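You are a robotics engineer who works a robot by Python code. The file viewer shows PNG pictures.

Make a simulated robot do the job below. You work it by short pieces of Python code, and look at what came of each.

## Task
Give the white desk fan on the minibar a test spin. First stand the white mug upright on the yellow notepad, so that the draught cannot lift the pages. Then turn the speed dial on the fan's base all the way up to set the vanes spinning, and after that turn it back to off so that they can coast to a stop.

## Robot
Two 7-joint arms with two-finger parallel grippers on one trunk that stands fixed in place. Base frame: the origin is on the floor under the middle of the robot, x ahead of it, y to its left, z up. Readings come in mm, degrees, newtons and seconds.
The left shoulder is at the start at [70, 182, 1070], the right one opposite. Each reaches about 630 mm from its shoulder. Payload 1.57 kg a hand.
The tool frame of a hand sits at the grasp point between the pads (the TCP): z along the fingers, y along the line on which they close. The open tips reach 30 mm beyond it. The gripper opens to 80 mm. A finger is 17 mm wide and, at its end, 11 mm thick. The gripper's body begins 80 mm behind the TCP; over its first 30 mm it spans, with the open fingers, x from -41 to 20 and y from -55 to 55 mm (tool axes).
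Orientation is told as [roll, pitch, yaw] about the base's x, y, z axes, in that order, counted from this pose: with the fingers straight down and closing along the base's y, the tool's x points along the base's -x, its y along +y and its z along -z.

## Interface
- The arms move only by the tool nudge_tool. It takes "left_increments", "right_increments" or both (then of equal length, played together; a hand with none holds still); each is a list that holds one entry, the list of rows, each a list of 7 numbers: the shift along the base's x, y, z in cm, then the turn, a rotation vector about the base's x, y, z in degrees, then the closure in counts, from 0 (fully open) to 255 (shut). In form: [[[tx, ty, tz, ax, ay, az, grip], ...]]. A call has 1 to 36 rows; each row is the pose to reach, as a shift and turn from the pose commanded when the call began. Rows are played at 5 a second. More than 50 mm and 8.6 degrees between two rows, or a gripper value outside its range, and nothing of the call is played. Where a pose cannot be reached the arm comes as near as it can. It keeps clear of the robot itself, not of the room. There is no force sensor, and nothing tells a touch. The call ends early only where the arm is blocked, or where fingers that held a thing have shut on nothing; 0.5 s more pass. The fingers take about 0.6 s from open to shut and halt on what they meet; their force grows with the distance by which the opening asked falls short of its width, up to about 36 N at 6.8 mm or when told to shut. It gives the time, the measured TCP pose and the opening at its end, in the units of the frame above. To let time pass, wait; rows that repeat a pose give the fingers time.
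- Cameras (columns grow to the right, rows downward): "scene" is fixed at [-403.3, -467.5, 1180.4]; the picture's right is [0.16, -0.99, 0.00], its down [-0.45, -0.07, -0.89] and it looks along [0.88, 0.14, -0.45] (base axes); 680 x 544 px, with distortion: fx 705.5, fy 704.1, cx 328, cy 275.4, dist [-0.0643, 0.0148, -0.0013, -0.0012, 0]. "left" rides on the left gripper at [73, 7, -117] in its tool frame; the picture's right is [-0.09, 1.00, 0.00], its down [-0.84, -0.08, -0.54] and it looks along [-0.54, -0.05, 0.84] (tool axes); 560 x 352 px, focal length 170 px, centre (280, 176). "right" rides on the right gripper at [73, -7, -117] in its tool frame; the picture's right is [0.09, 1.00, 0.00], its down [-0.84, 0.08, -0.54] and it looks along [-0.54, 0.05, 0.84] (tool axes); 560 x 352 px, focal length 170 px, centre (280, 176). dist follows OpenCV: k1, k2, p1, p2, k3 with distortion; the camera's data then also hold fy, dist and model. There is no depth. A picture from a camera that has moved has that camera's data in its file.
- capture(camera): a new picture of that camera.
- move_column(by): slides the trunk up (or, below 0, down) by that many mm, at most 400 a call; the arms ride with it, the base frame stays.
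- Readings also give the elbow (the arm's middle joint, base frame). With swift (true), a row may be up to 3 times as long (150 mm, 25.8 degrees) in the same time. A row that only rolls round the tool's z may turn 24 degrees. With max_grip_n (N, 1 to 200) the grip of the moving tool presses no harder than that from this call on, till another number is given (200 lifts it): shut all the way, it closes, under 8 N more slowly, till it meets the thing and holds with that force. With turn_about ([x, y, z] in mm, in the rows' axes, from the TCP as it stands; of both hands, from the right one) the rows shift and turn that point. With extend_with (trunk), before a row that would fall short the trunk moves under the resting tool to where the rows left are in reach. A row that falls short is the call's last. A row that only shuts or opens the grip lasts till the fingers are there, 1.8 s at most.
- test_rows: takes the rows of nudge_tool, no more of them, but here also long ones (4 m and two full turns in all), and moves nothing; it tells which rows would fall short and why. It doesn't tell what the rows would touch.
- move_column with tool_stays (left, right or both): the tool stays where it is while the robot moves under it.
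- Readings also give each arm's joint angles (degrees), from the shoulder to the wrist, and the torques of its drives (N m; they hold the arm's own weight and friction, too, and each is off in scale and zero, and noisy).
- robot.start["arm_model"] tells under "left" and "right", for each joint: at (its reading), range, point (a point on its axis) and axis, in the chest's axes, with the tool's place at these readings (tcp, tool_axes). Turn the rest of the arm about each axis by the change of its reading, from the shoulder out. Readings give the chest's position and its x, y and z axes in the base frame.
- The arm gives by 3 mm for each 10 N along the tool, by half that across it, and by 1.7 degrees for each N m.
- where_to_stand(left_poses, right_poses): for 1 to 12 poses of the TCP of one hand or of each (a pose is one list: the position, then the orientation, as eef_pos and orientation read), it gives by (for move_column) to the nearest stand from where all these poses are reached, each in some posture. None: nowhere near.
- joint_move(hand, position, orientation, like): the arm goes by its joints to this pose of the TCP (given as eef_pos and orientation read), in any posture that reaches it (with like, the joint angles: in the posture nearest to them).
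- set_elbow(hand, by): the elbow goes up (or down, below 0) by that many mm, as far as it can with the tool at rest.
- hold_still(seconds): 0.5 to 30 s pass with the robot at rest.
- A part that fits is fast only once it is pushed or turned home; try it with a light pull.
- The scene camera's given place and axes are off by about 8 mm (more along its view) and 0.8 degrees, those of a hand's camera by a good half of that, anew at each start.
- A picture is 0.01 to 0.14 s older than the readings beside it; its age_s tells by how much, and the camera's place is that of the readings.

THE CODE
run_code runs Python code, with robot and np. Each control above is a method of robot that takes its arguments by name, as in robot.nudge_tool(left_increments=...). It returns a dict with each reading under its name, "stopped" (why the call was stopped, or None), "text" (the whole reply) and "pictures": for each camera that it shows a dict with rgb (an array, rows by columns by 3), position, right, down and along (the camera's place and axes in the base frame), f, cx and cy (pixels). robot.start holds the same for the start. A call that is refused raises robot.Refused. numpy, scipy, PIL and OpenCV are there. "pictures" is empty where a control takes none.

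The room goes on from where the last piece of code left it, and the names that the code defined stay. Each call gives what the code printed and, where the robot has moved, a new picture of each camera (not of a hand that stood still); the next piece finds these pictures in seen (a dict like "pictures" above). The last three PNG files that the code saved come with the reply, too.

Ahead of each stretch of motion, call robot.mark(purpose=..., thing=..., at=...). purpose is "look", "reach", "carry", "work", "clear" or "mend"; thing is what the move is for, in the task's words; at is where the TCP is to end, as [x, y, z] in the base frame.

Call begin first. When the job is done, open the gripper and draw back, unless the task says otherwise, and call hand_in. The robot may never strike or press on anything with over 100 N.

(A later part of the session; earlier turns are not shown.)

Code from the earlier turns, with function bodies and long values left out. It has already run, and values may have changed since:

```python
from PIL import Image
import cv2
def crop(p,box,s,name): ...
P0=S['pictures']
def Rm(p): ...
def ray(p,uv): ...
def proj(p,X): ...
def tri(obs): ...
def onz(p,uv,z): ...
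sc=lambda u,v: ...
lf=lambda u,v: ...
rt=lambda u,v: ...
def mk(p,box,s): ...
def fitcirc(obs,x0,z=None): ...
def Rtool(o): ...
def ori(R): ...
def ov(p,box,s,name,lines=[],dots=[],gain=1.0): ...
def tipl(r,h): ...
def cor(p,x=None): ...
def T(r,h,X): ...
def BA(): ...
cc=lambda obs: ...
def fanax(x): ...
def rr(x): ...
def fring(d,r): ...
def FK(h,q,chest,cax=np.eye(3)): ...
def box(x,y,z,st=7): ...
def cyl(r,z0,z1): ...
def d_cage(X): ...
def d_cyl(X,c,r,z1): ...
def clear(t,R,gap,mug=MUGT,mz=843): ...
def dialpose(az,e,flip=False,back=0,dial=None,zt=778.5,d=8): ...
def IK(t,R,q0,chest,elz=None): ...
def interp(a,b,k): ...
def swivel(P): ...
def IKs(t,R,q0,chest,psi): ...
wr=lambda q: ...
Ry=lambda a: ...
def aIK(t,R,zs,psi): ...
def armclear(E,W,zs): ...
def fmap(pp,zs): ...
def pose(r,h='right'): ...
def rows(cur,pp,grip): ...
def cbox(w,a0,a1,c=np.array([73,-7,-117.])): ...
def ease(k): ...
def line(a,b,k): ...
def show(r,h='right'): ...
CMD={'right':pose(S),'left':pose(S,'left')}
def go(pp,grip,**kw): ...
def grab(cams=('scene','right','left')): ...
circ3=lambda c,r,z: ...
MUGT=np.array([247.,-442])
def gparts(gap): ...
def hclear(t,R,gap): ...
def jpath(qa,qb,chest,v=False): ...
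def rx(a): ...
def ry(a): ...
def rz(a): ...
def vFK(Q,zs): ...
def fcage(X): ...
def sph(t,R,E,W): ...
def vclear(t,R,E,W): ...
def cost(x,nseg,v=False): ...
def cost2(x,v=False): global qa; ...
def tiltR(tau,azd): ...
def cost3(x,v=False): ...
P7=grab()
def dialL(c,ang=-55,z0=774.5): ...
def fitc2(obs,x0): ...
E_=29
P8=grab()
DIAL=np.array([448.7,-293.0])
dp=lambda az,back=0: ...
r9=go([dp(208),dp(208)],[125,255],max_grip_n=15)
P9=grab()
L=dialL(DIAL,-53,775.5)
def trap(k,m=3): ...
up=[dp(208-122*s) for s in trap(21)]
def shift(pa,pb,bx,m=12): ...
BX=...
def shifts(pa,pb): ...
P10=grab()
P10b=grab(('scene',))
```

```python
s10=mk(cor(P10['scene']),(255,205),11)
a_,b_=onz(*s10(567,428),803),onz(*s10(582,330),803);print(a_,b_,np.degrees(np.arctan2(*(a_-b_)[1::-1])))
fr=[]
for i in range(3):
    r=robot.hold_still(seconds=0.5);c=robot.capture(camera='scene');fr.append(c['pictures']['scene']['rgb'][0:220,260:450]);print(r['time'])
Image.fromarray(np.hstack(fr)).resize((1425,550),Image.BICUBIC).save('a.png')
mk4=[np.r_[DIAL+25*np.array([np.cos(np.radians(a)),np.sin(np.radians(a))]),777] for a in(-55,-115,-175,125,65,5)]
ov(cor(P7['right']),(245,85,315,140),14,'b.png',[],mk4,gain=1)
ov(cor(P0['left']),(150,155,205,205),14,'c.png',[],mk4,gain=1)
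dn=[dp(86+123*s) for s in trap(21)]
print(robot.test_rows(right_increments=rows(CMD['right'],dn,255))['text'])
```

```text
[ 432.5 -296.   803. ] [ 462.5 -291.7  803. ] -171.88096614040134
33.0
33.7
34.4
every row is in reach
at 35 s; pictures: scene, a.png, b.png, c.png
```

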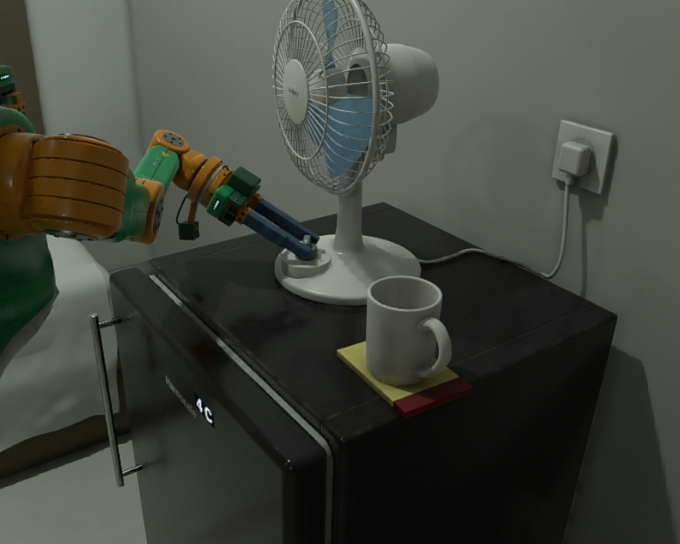

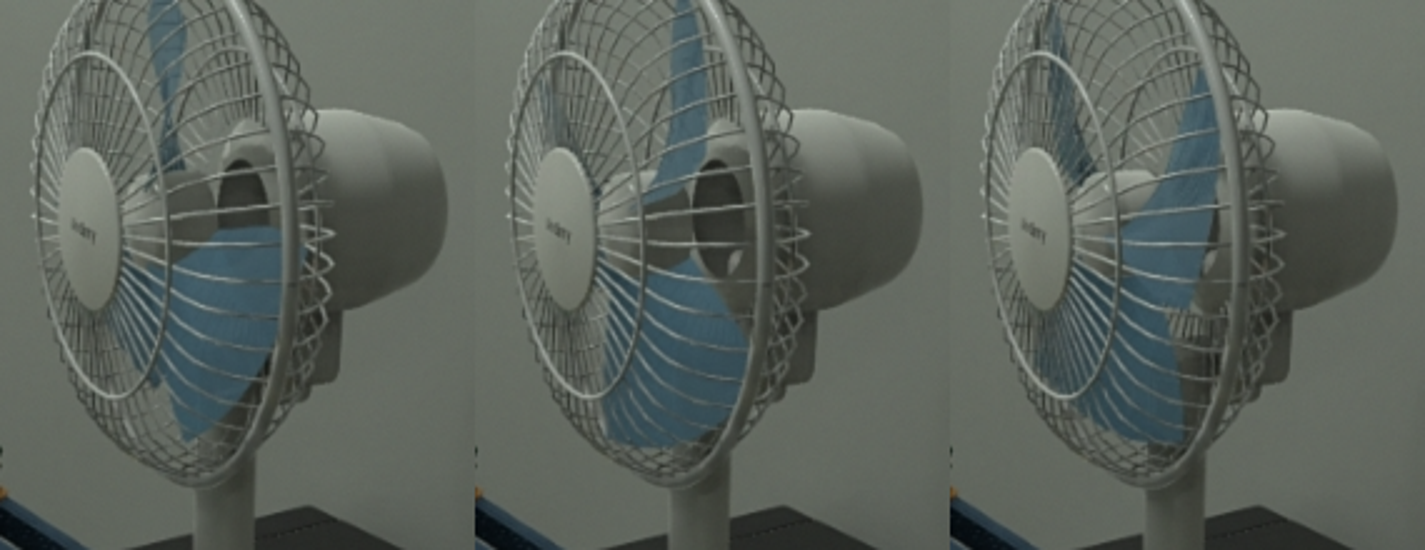

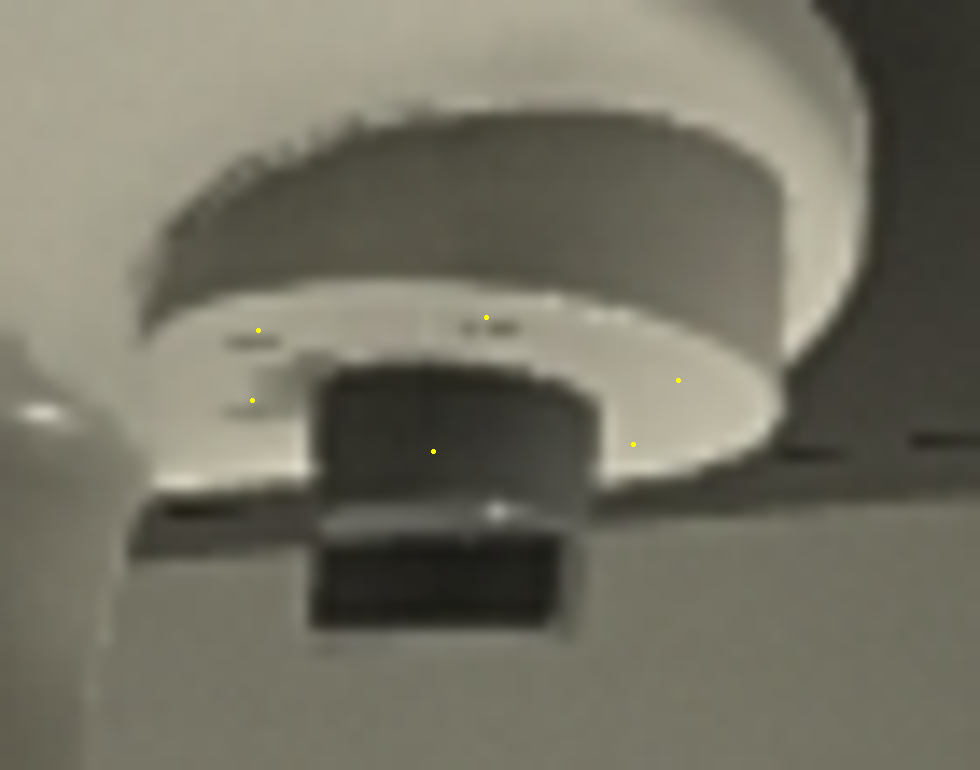

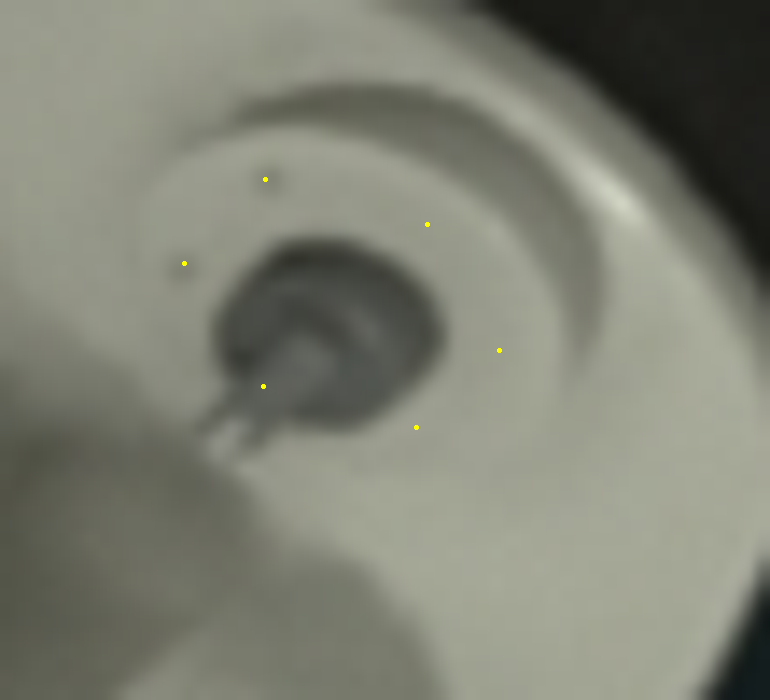

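```python
ims=[]
for ang in (None,-175.5,-168):
    ov(cor(P10['scene']),(297,229,317,254),22,'t.png',[] if ang is None else dialL(np.array([448.1,-292.9]),ang,776)[3:],gain=1.2);ims.append(np.array(Image.open('t.png')))
Image.fromarray(np.hstack(ims)).save('a.png')
ov(cor(P10['left']),(70,170,160,245),10,'b.png',gain=1.2)
print(cv2.cvtColor(P10['scene']['rgb'],cv2.COLOR_RGB2GRAY)[233:247,300:314])
a_,b_=onz(*s10(528,410),803),onz(*s10(548,332),803);print(np.degrees(np.arctan2(*(a_-b_)[1::-1])))
```

```text
[[ 21  22  21  23  17  17  17  22  36  47  53  52  54  56]
 [ 26  23  26  37  26  33  33  32  31  35  41  51  54  55]
 [ 19  20  19  24  59  92 100  96  89  82  40  33  51  54]
 [ 18  18  18  30  86  98  98  97  99  88  46  18  25  42]
 [ 16  19  22  40  97  97  94  96  98  81  42  15  11  19]
 [ 14  14  17  54 101  99  97  95  95  72  42  19  15  14]
 [ 17  12  21  75 104 123 114  97  90  62  42  16  13  12]
 [ 58  55  39  92 108 151 134  99  84  56  43  18   9  12]
 [124 138  91  98 110 157 132  98  77  53  38  12  11  15]
 [ 76 103 106  98  99 123 111  92  71  54  38  19  14  12]
 [ 55  62  68  77  84  88  86  78  59  52  45  44  43  40]
 [ 55  55  54  56  61  57  53  42  43  46  35  37  58  78]
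 [ 55  55  53  53  56  53  46  30  39  43  35  37  58  79]
 [ 50  55  53  54  53  55  58  53  52  44  34  36  57  79]]
-173.99217795066585
at 35 s; pictures: t.png, a.png, b.png
```

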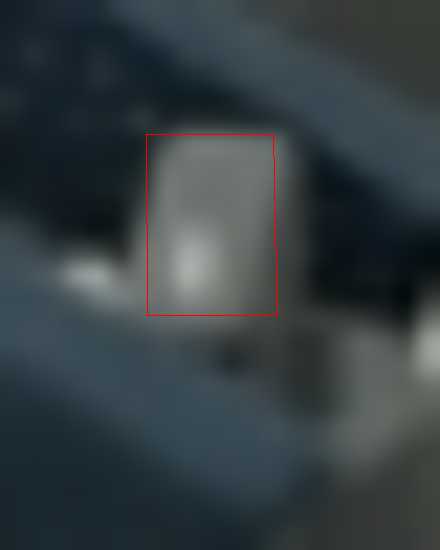

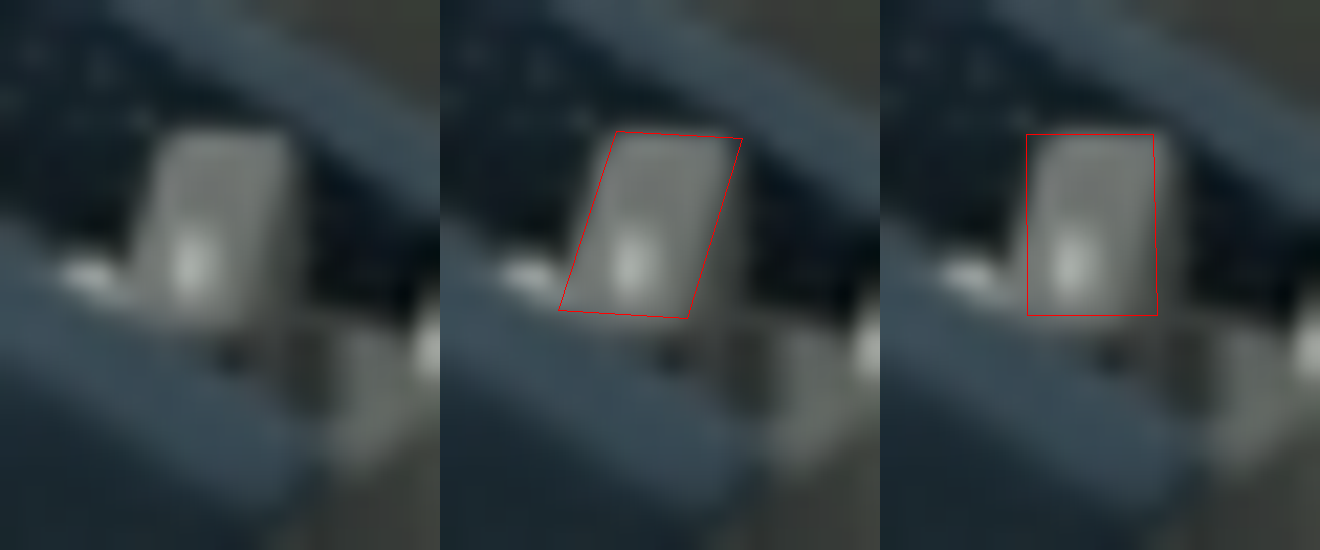

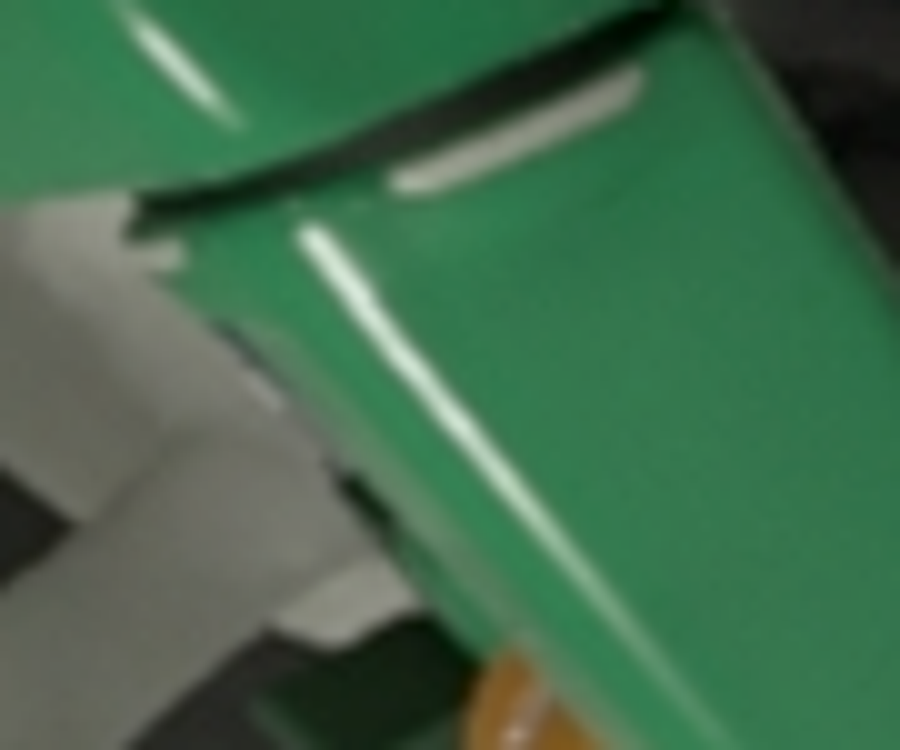

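```python
dn=[dp(86+122.3*s) for s in trap(21)]
robot.mark(purpose='work',thing="speed dial on the fan's base",at=[float(v) for v in dn[-1][0]])
r11=go(dn,255)
P11=grab();shifts(P9,P11)
def side(ps,cam,bx,s,name): 
    im=np.hstack([p[cam]['rgb'][bx[1]:bx[3],bx[0]:bx[2]] for p in ps]);im=(255*(im/255.)**(1/1.4)).astype(np.uint8)
    Image.fromarray(im).resize((im.shape[1]*s,im.shape[0]*s),Image.BICUBIC).save(name)
side((P9,P11),'right',(245,120,310,180),11,'a.png');side((P9,P11),'left',(80,180,135,230),13,'b.png')
```

```text
t 39.9 stopped None [('eef_pos', [435.3, -300.5, 804.5]), ('orientation', [0.3, -61.1, 28.1]), ('finger_gap', 31.5), ('joint angles', [-6.5, 50.0, 20.5, 101.2, 86.7, -55.1, -39.1]), ('joint torques', [2.91, 4.07, 1.87, 2.65, 0.9, -0.1, 0.02]), ('elbow', [72.5, -353.3, 863.1])] [1.5, -2.5, 1001.3]
{'cap': (array([0. , 0.1]), 0.98), 'motor': (array([-0.1,  0. ]), 1.0), 'cagebot': (array([ 0.1, -0.1]), 0.83), 'baseR': (array([ 0. , -0.1]), 1.0), 'mug': (array([0.1, 0. ]), 0.99), 'plug': (array([0., 0.]), 1.0)}
at 40 s; pictures: scene, right, a.png, b.png
```

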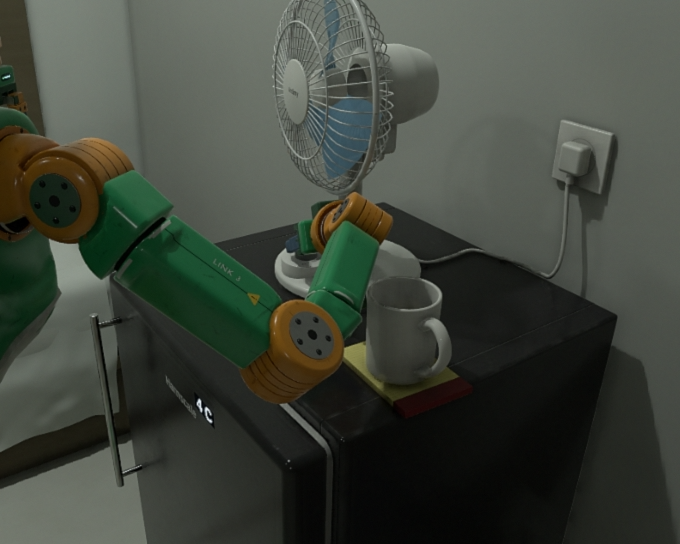

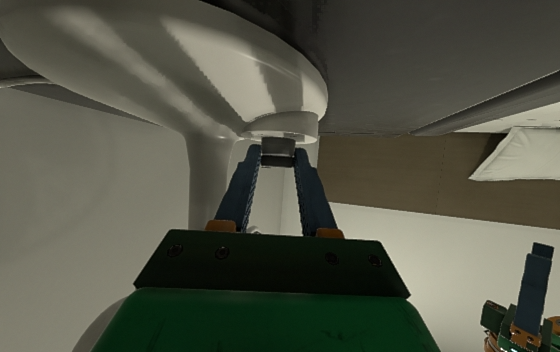

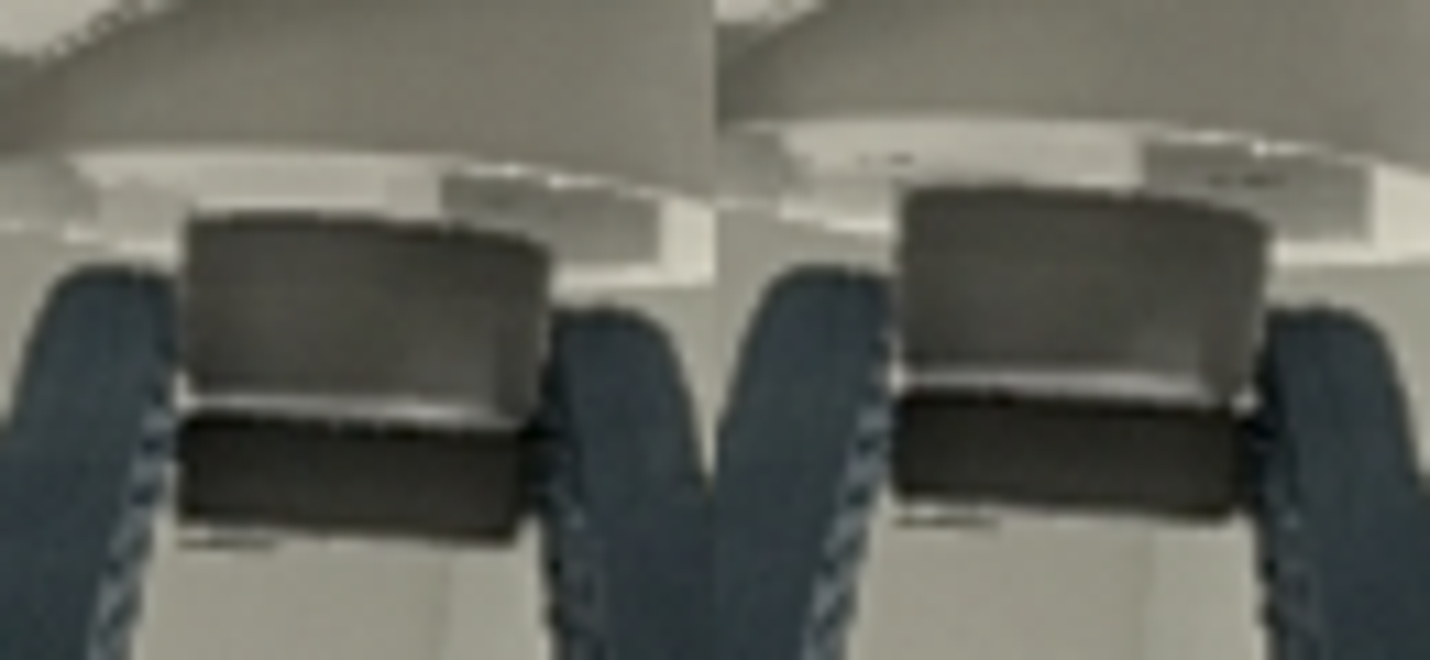

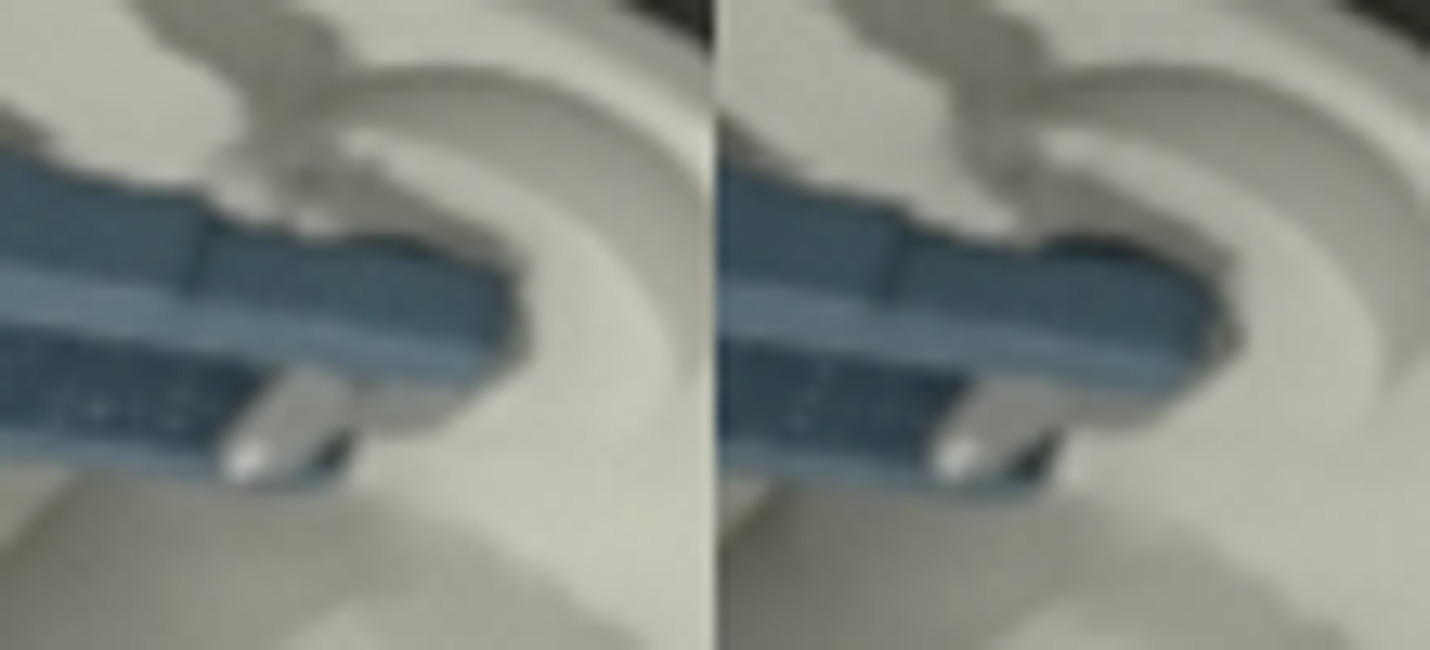

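```python
ret=[dp(208.3)]+[dp(a,b) for a,b in((206.5,4),(203,13),(199,27),(195.5,45),(192.5,66),(190.5,88),(190,106),(190,117),(190,121))]
gr=[110,110,110,110,90,55,20,0,0,0]
cl=[clear(t,R,80*(1-g/255),mug=MUGT) for (t,R),g in zip(ret,gr)];mn=min(v[0] for c in cl for v in c.values());print(mn)
tx=robot.test_rows(right_increments=rows(CMD['right'],ret,gr))['text'];print(tx)
assert mn>9 and 'every row' in tx
robot.mark(purpose='clear',thing="speed dial on the fan's base",at=[float(v) for v in ret[-1][0]])
r12=go(ret,gr,max_grip_n=200)
robot.hold_still(seconds=8)
fs_=[]
for i in range(3):
    fs_.append(grab());r=robot.hold_still(seconds=0.7);print(r['time'])
side(fs_,'scene',(260,0,450,220),2,'a.png')
side((P7,fs_[-1]),'right',(245,85,315,140),10,'b.png');side((P7,fs_[-1]),'left',(80,180,135,230),13,'c.png')
shifts(P7,fs_[-1])
```

```text
11
every row is in reach
t 44.8 stopped None [('eef_pos', [330.5, -313.3, 861.6]), ('orientation', [-0.1, -60.8, 10.2]), ('finger_gap', 80.1), ('joint angles', [-37.2, 34.4, 59.9, 141.0, 75.5, -64.3, -10.0]), ('joint torques', [0.68, 2.9, 2.16, 1.28, 0.22, 0.69, -0.06]), ('elbow', [-22.3, -321.2, 857.7])] [1.4, -2.0, 999.5]
53.5
54.2
54.9
{'cap': (array([0., 0.]), 0.98), 'motor': (array([0., 0.]), 1.0), 'cagebot': (array([0., 0.]), 0.86), 'baseR': (array([0., 0.]), 1.0), 'mug': (array([0., 0.]), 1.0), 'plug': (array([0., 0.]), 1.0)}
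at 55 s; pictures: scene, right, a.png, b.png, c.png
```

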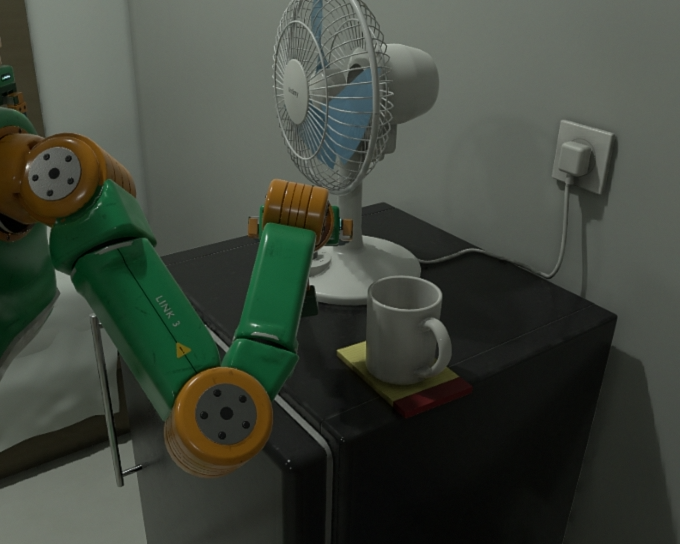

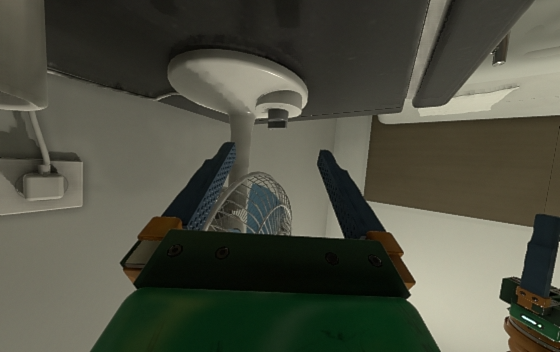

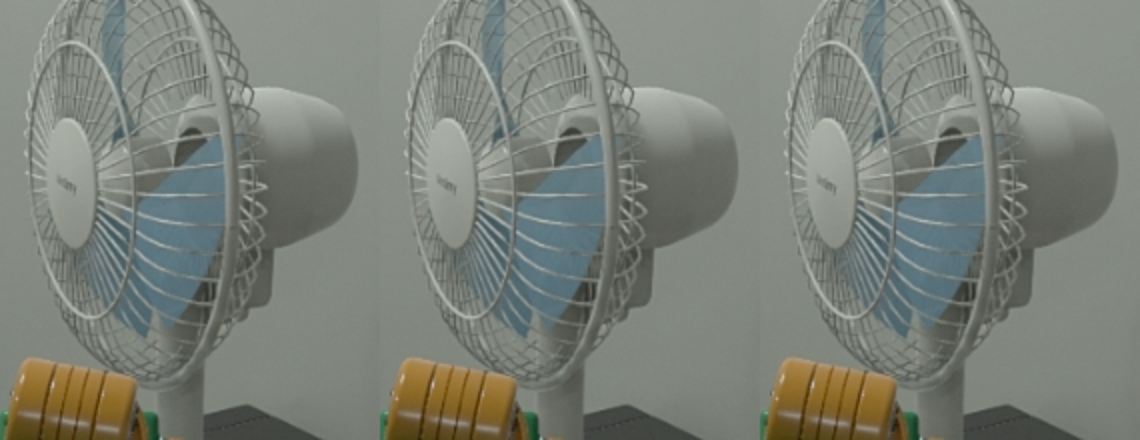

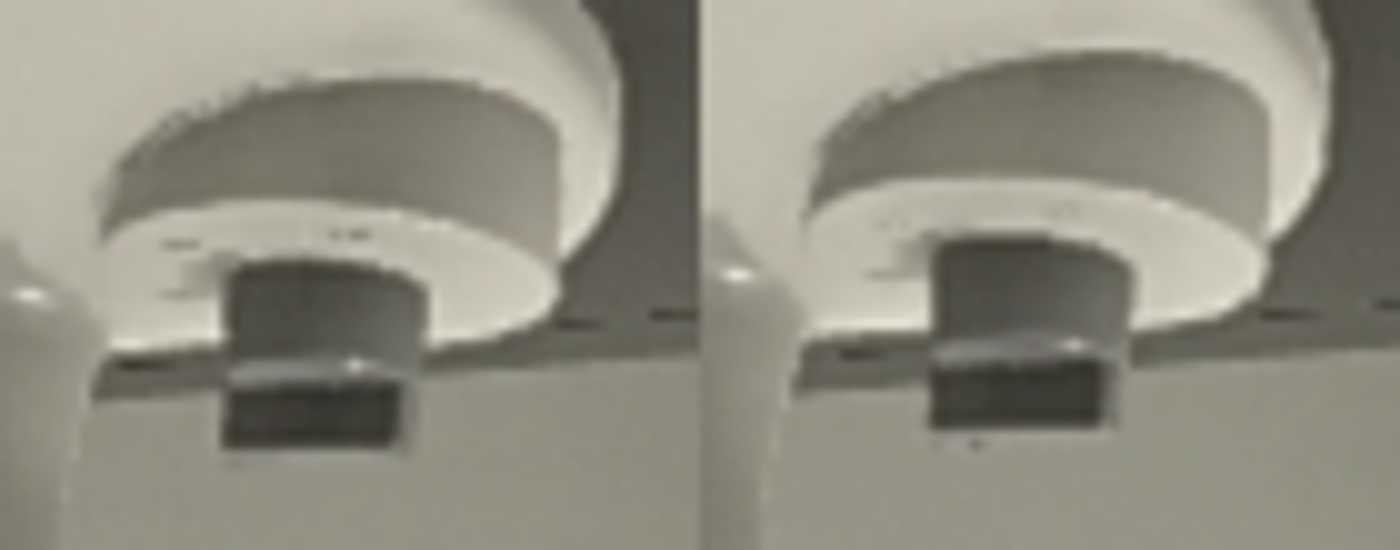

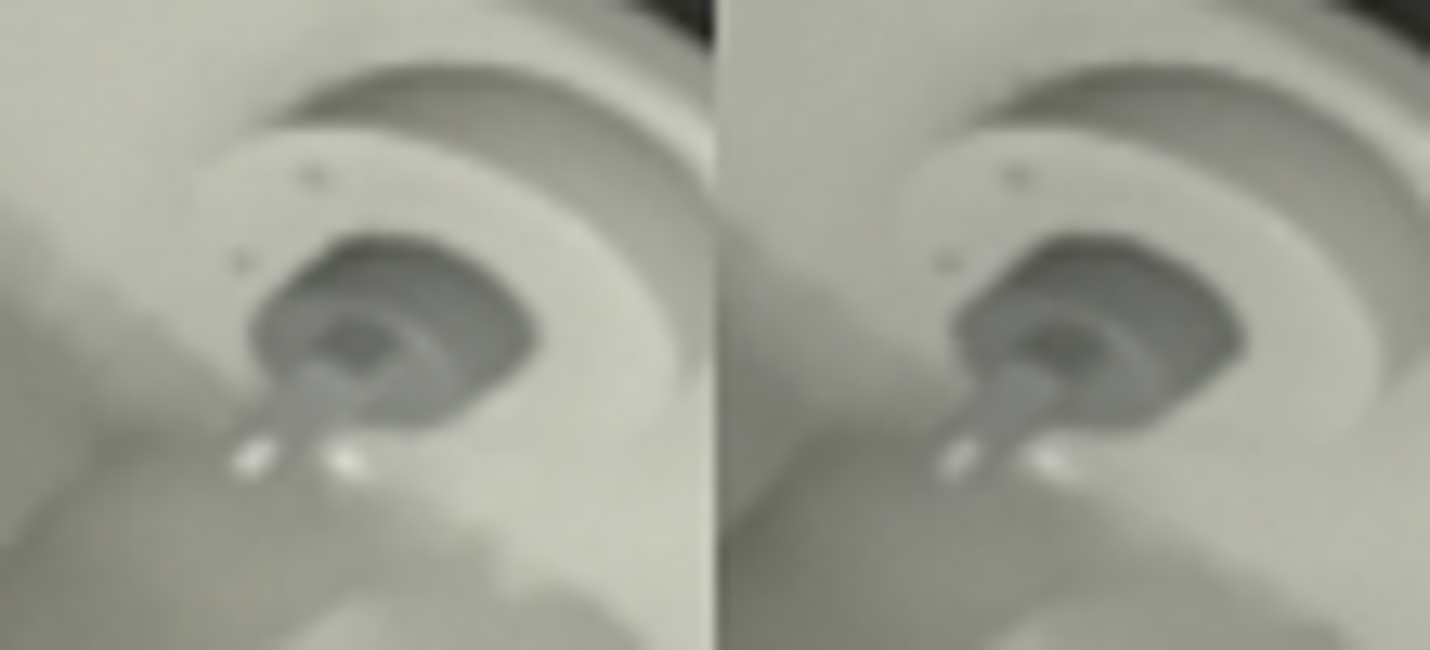

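Request:
hand_in()

```text
Handed in.
```

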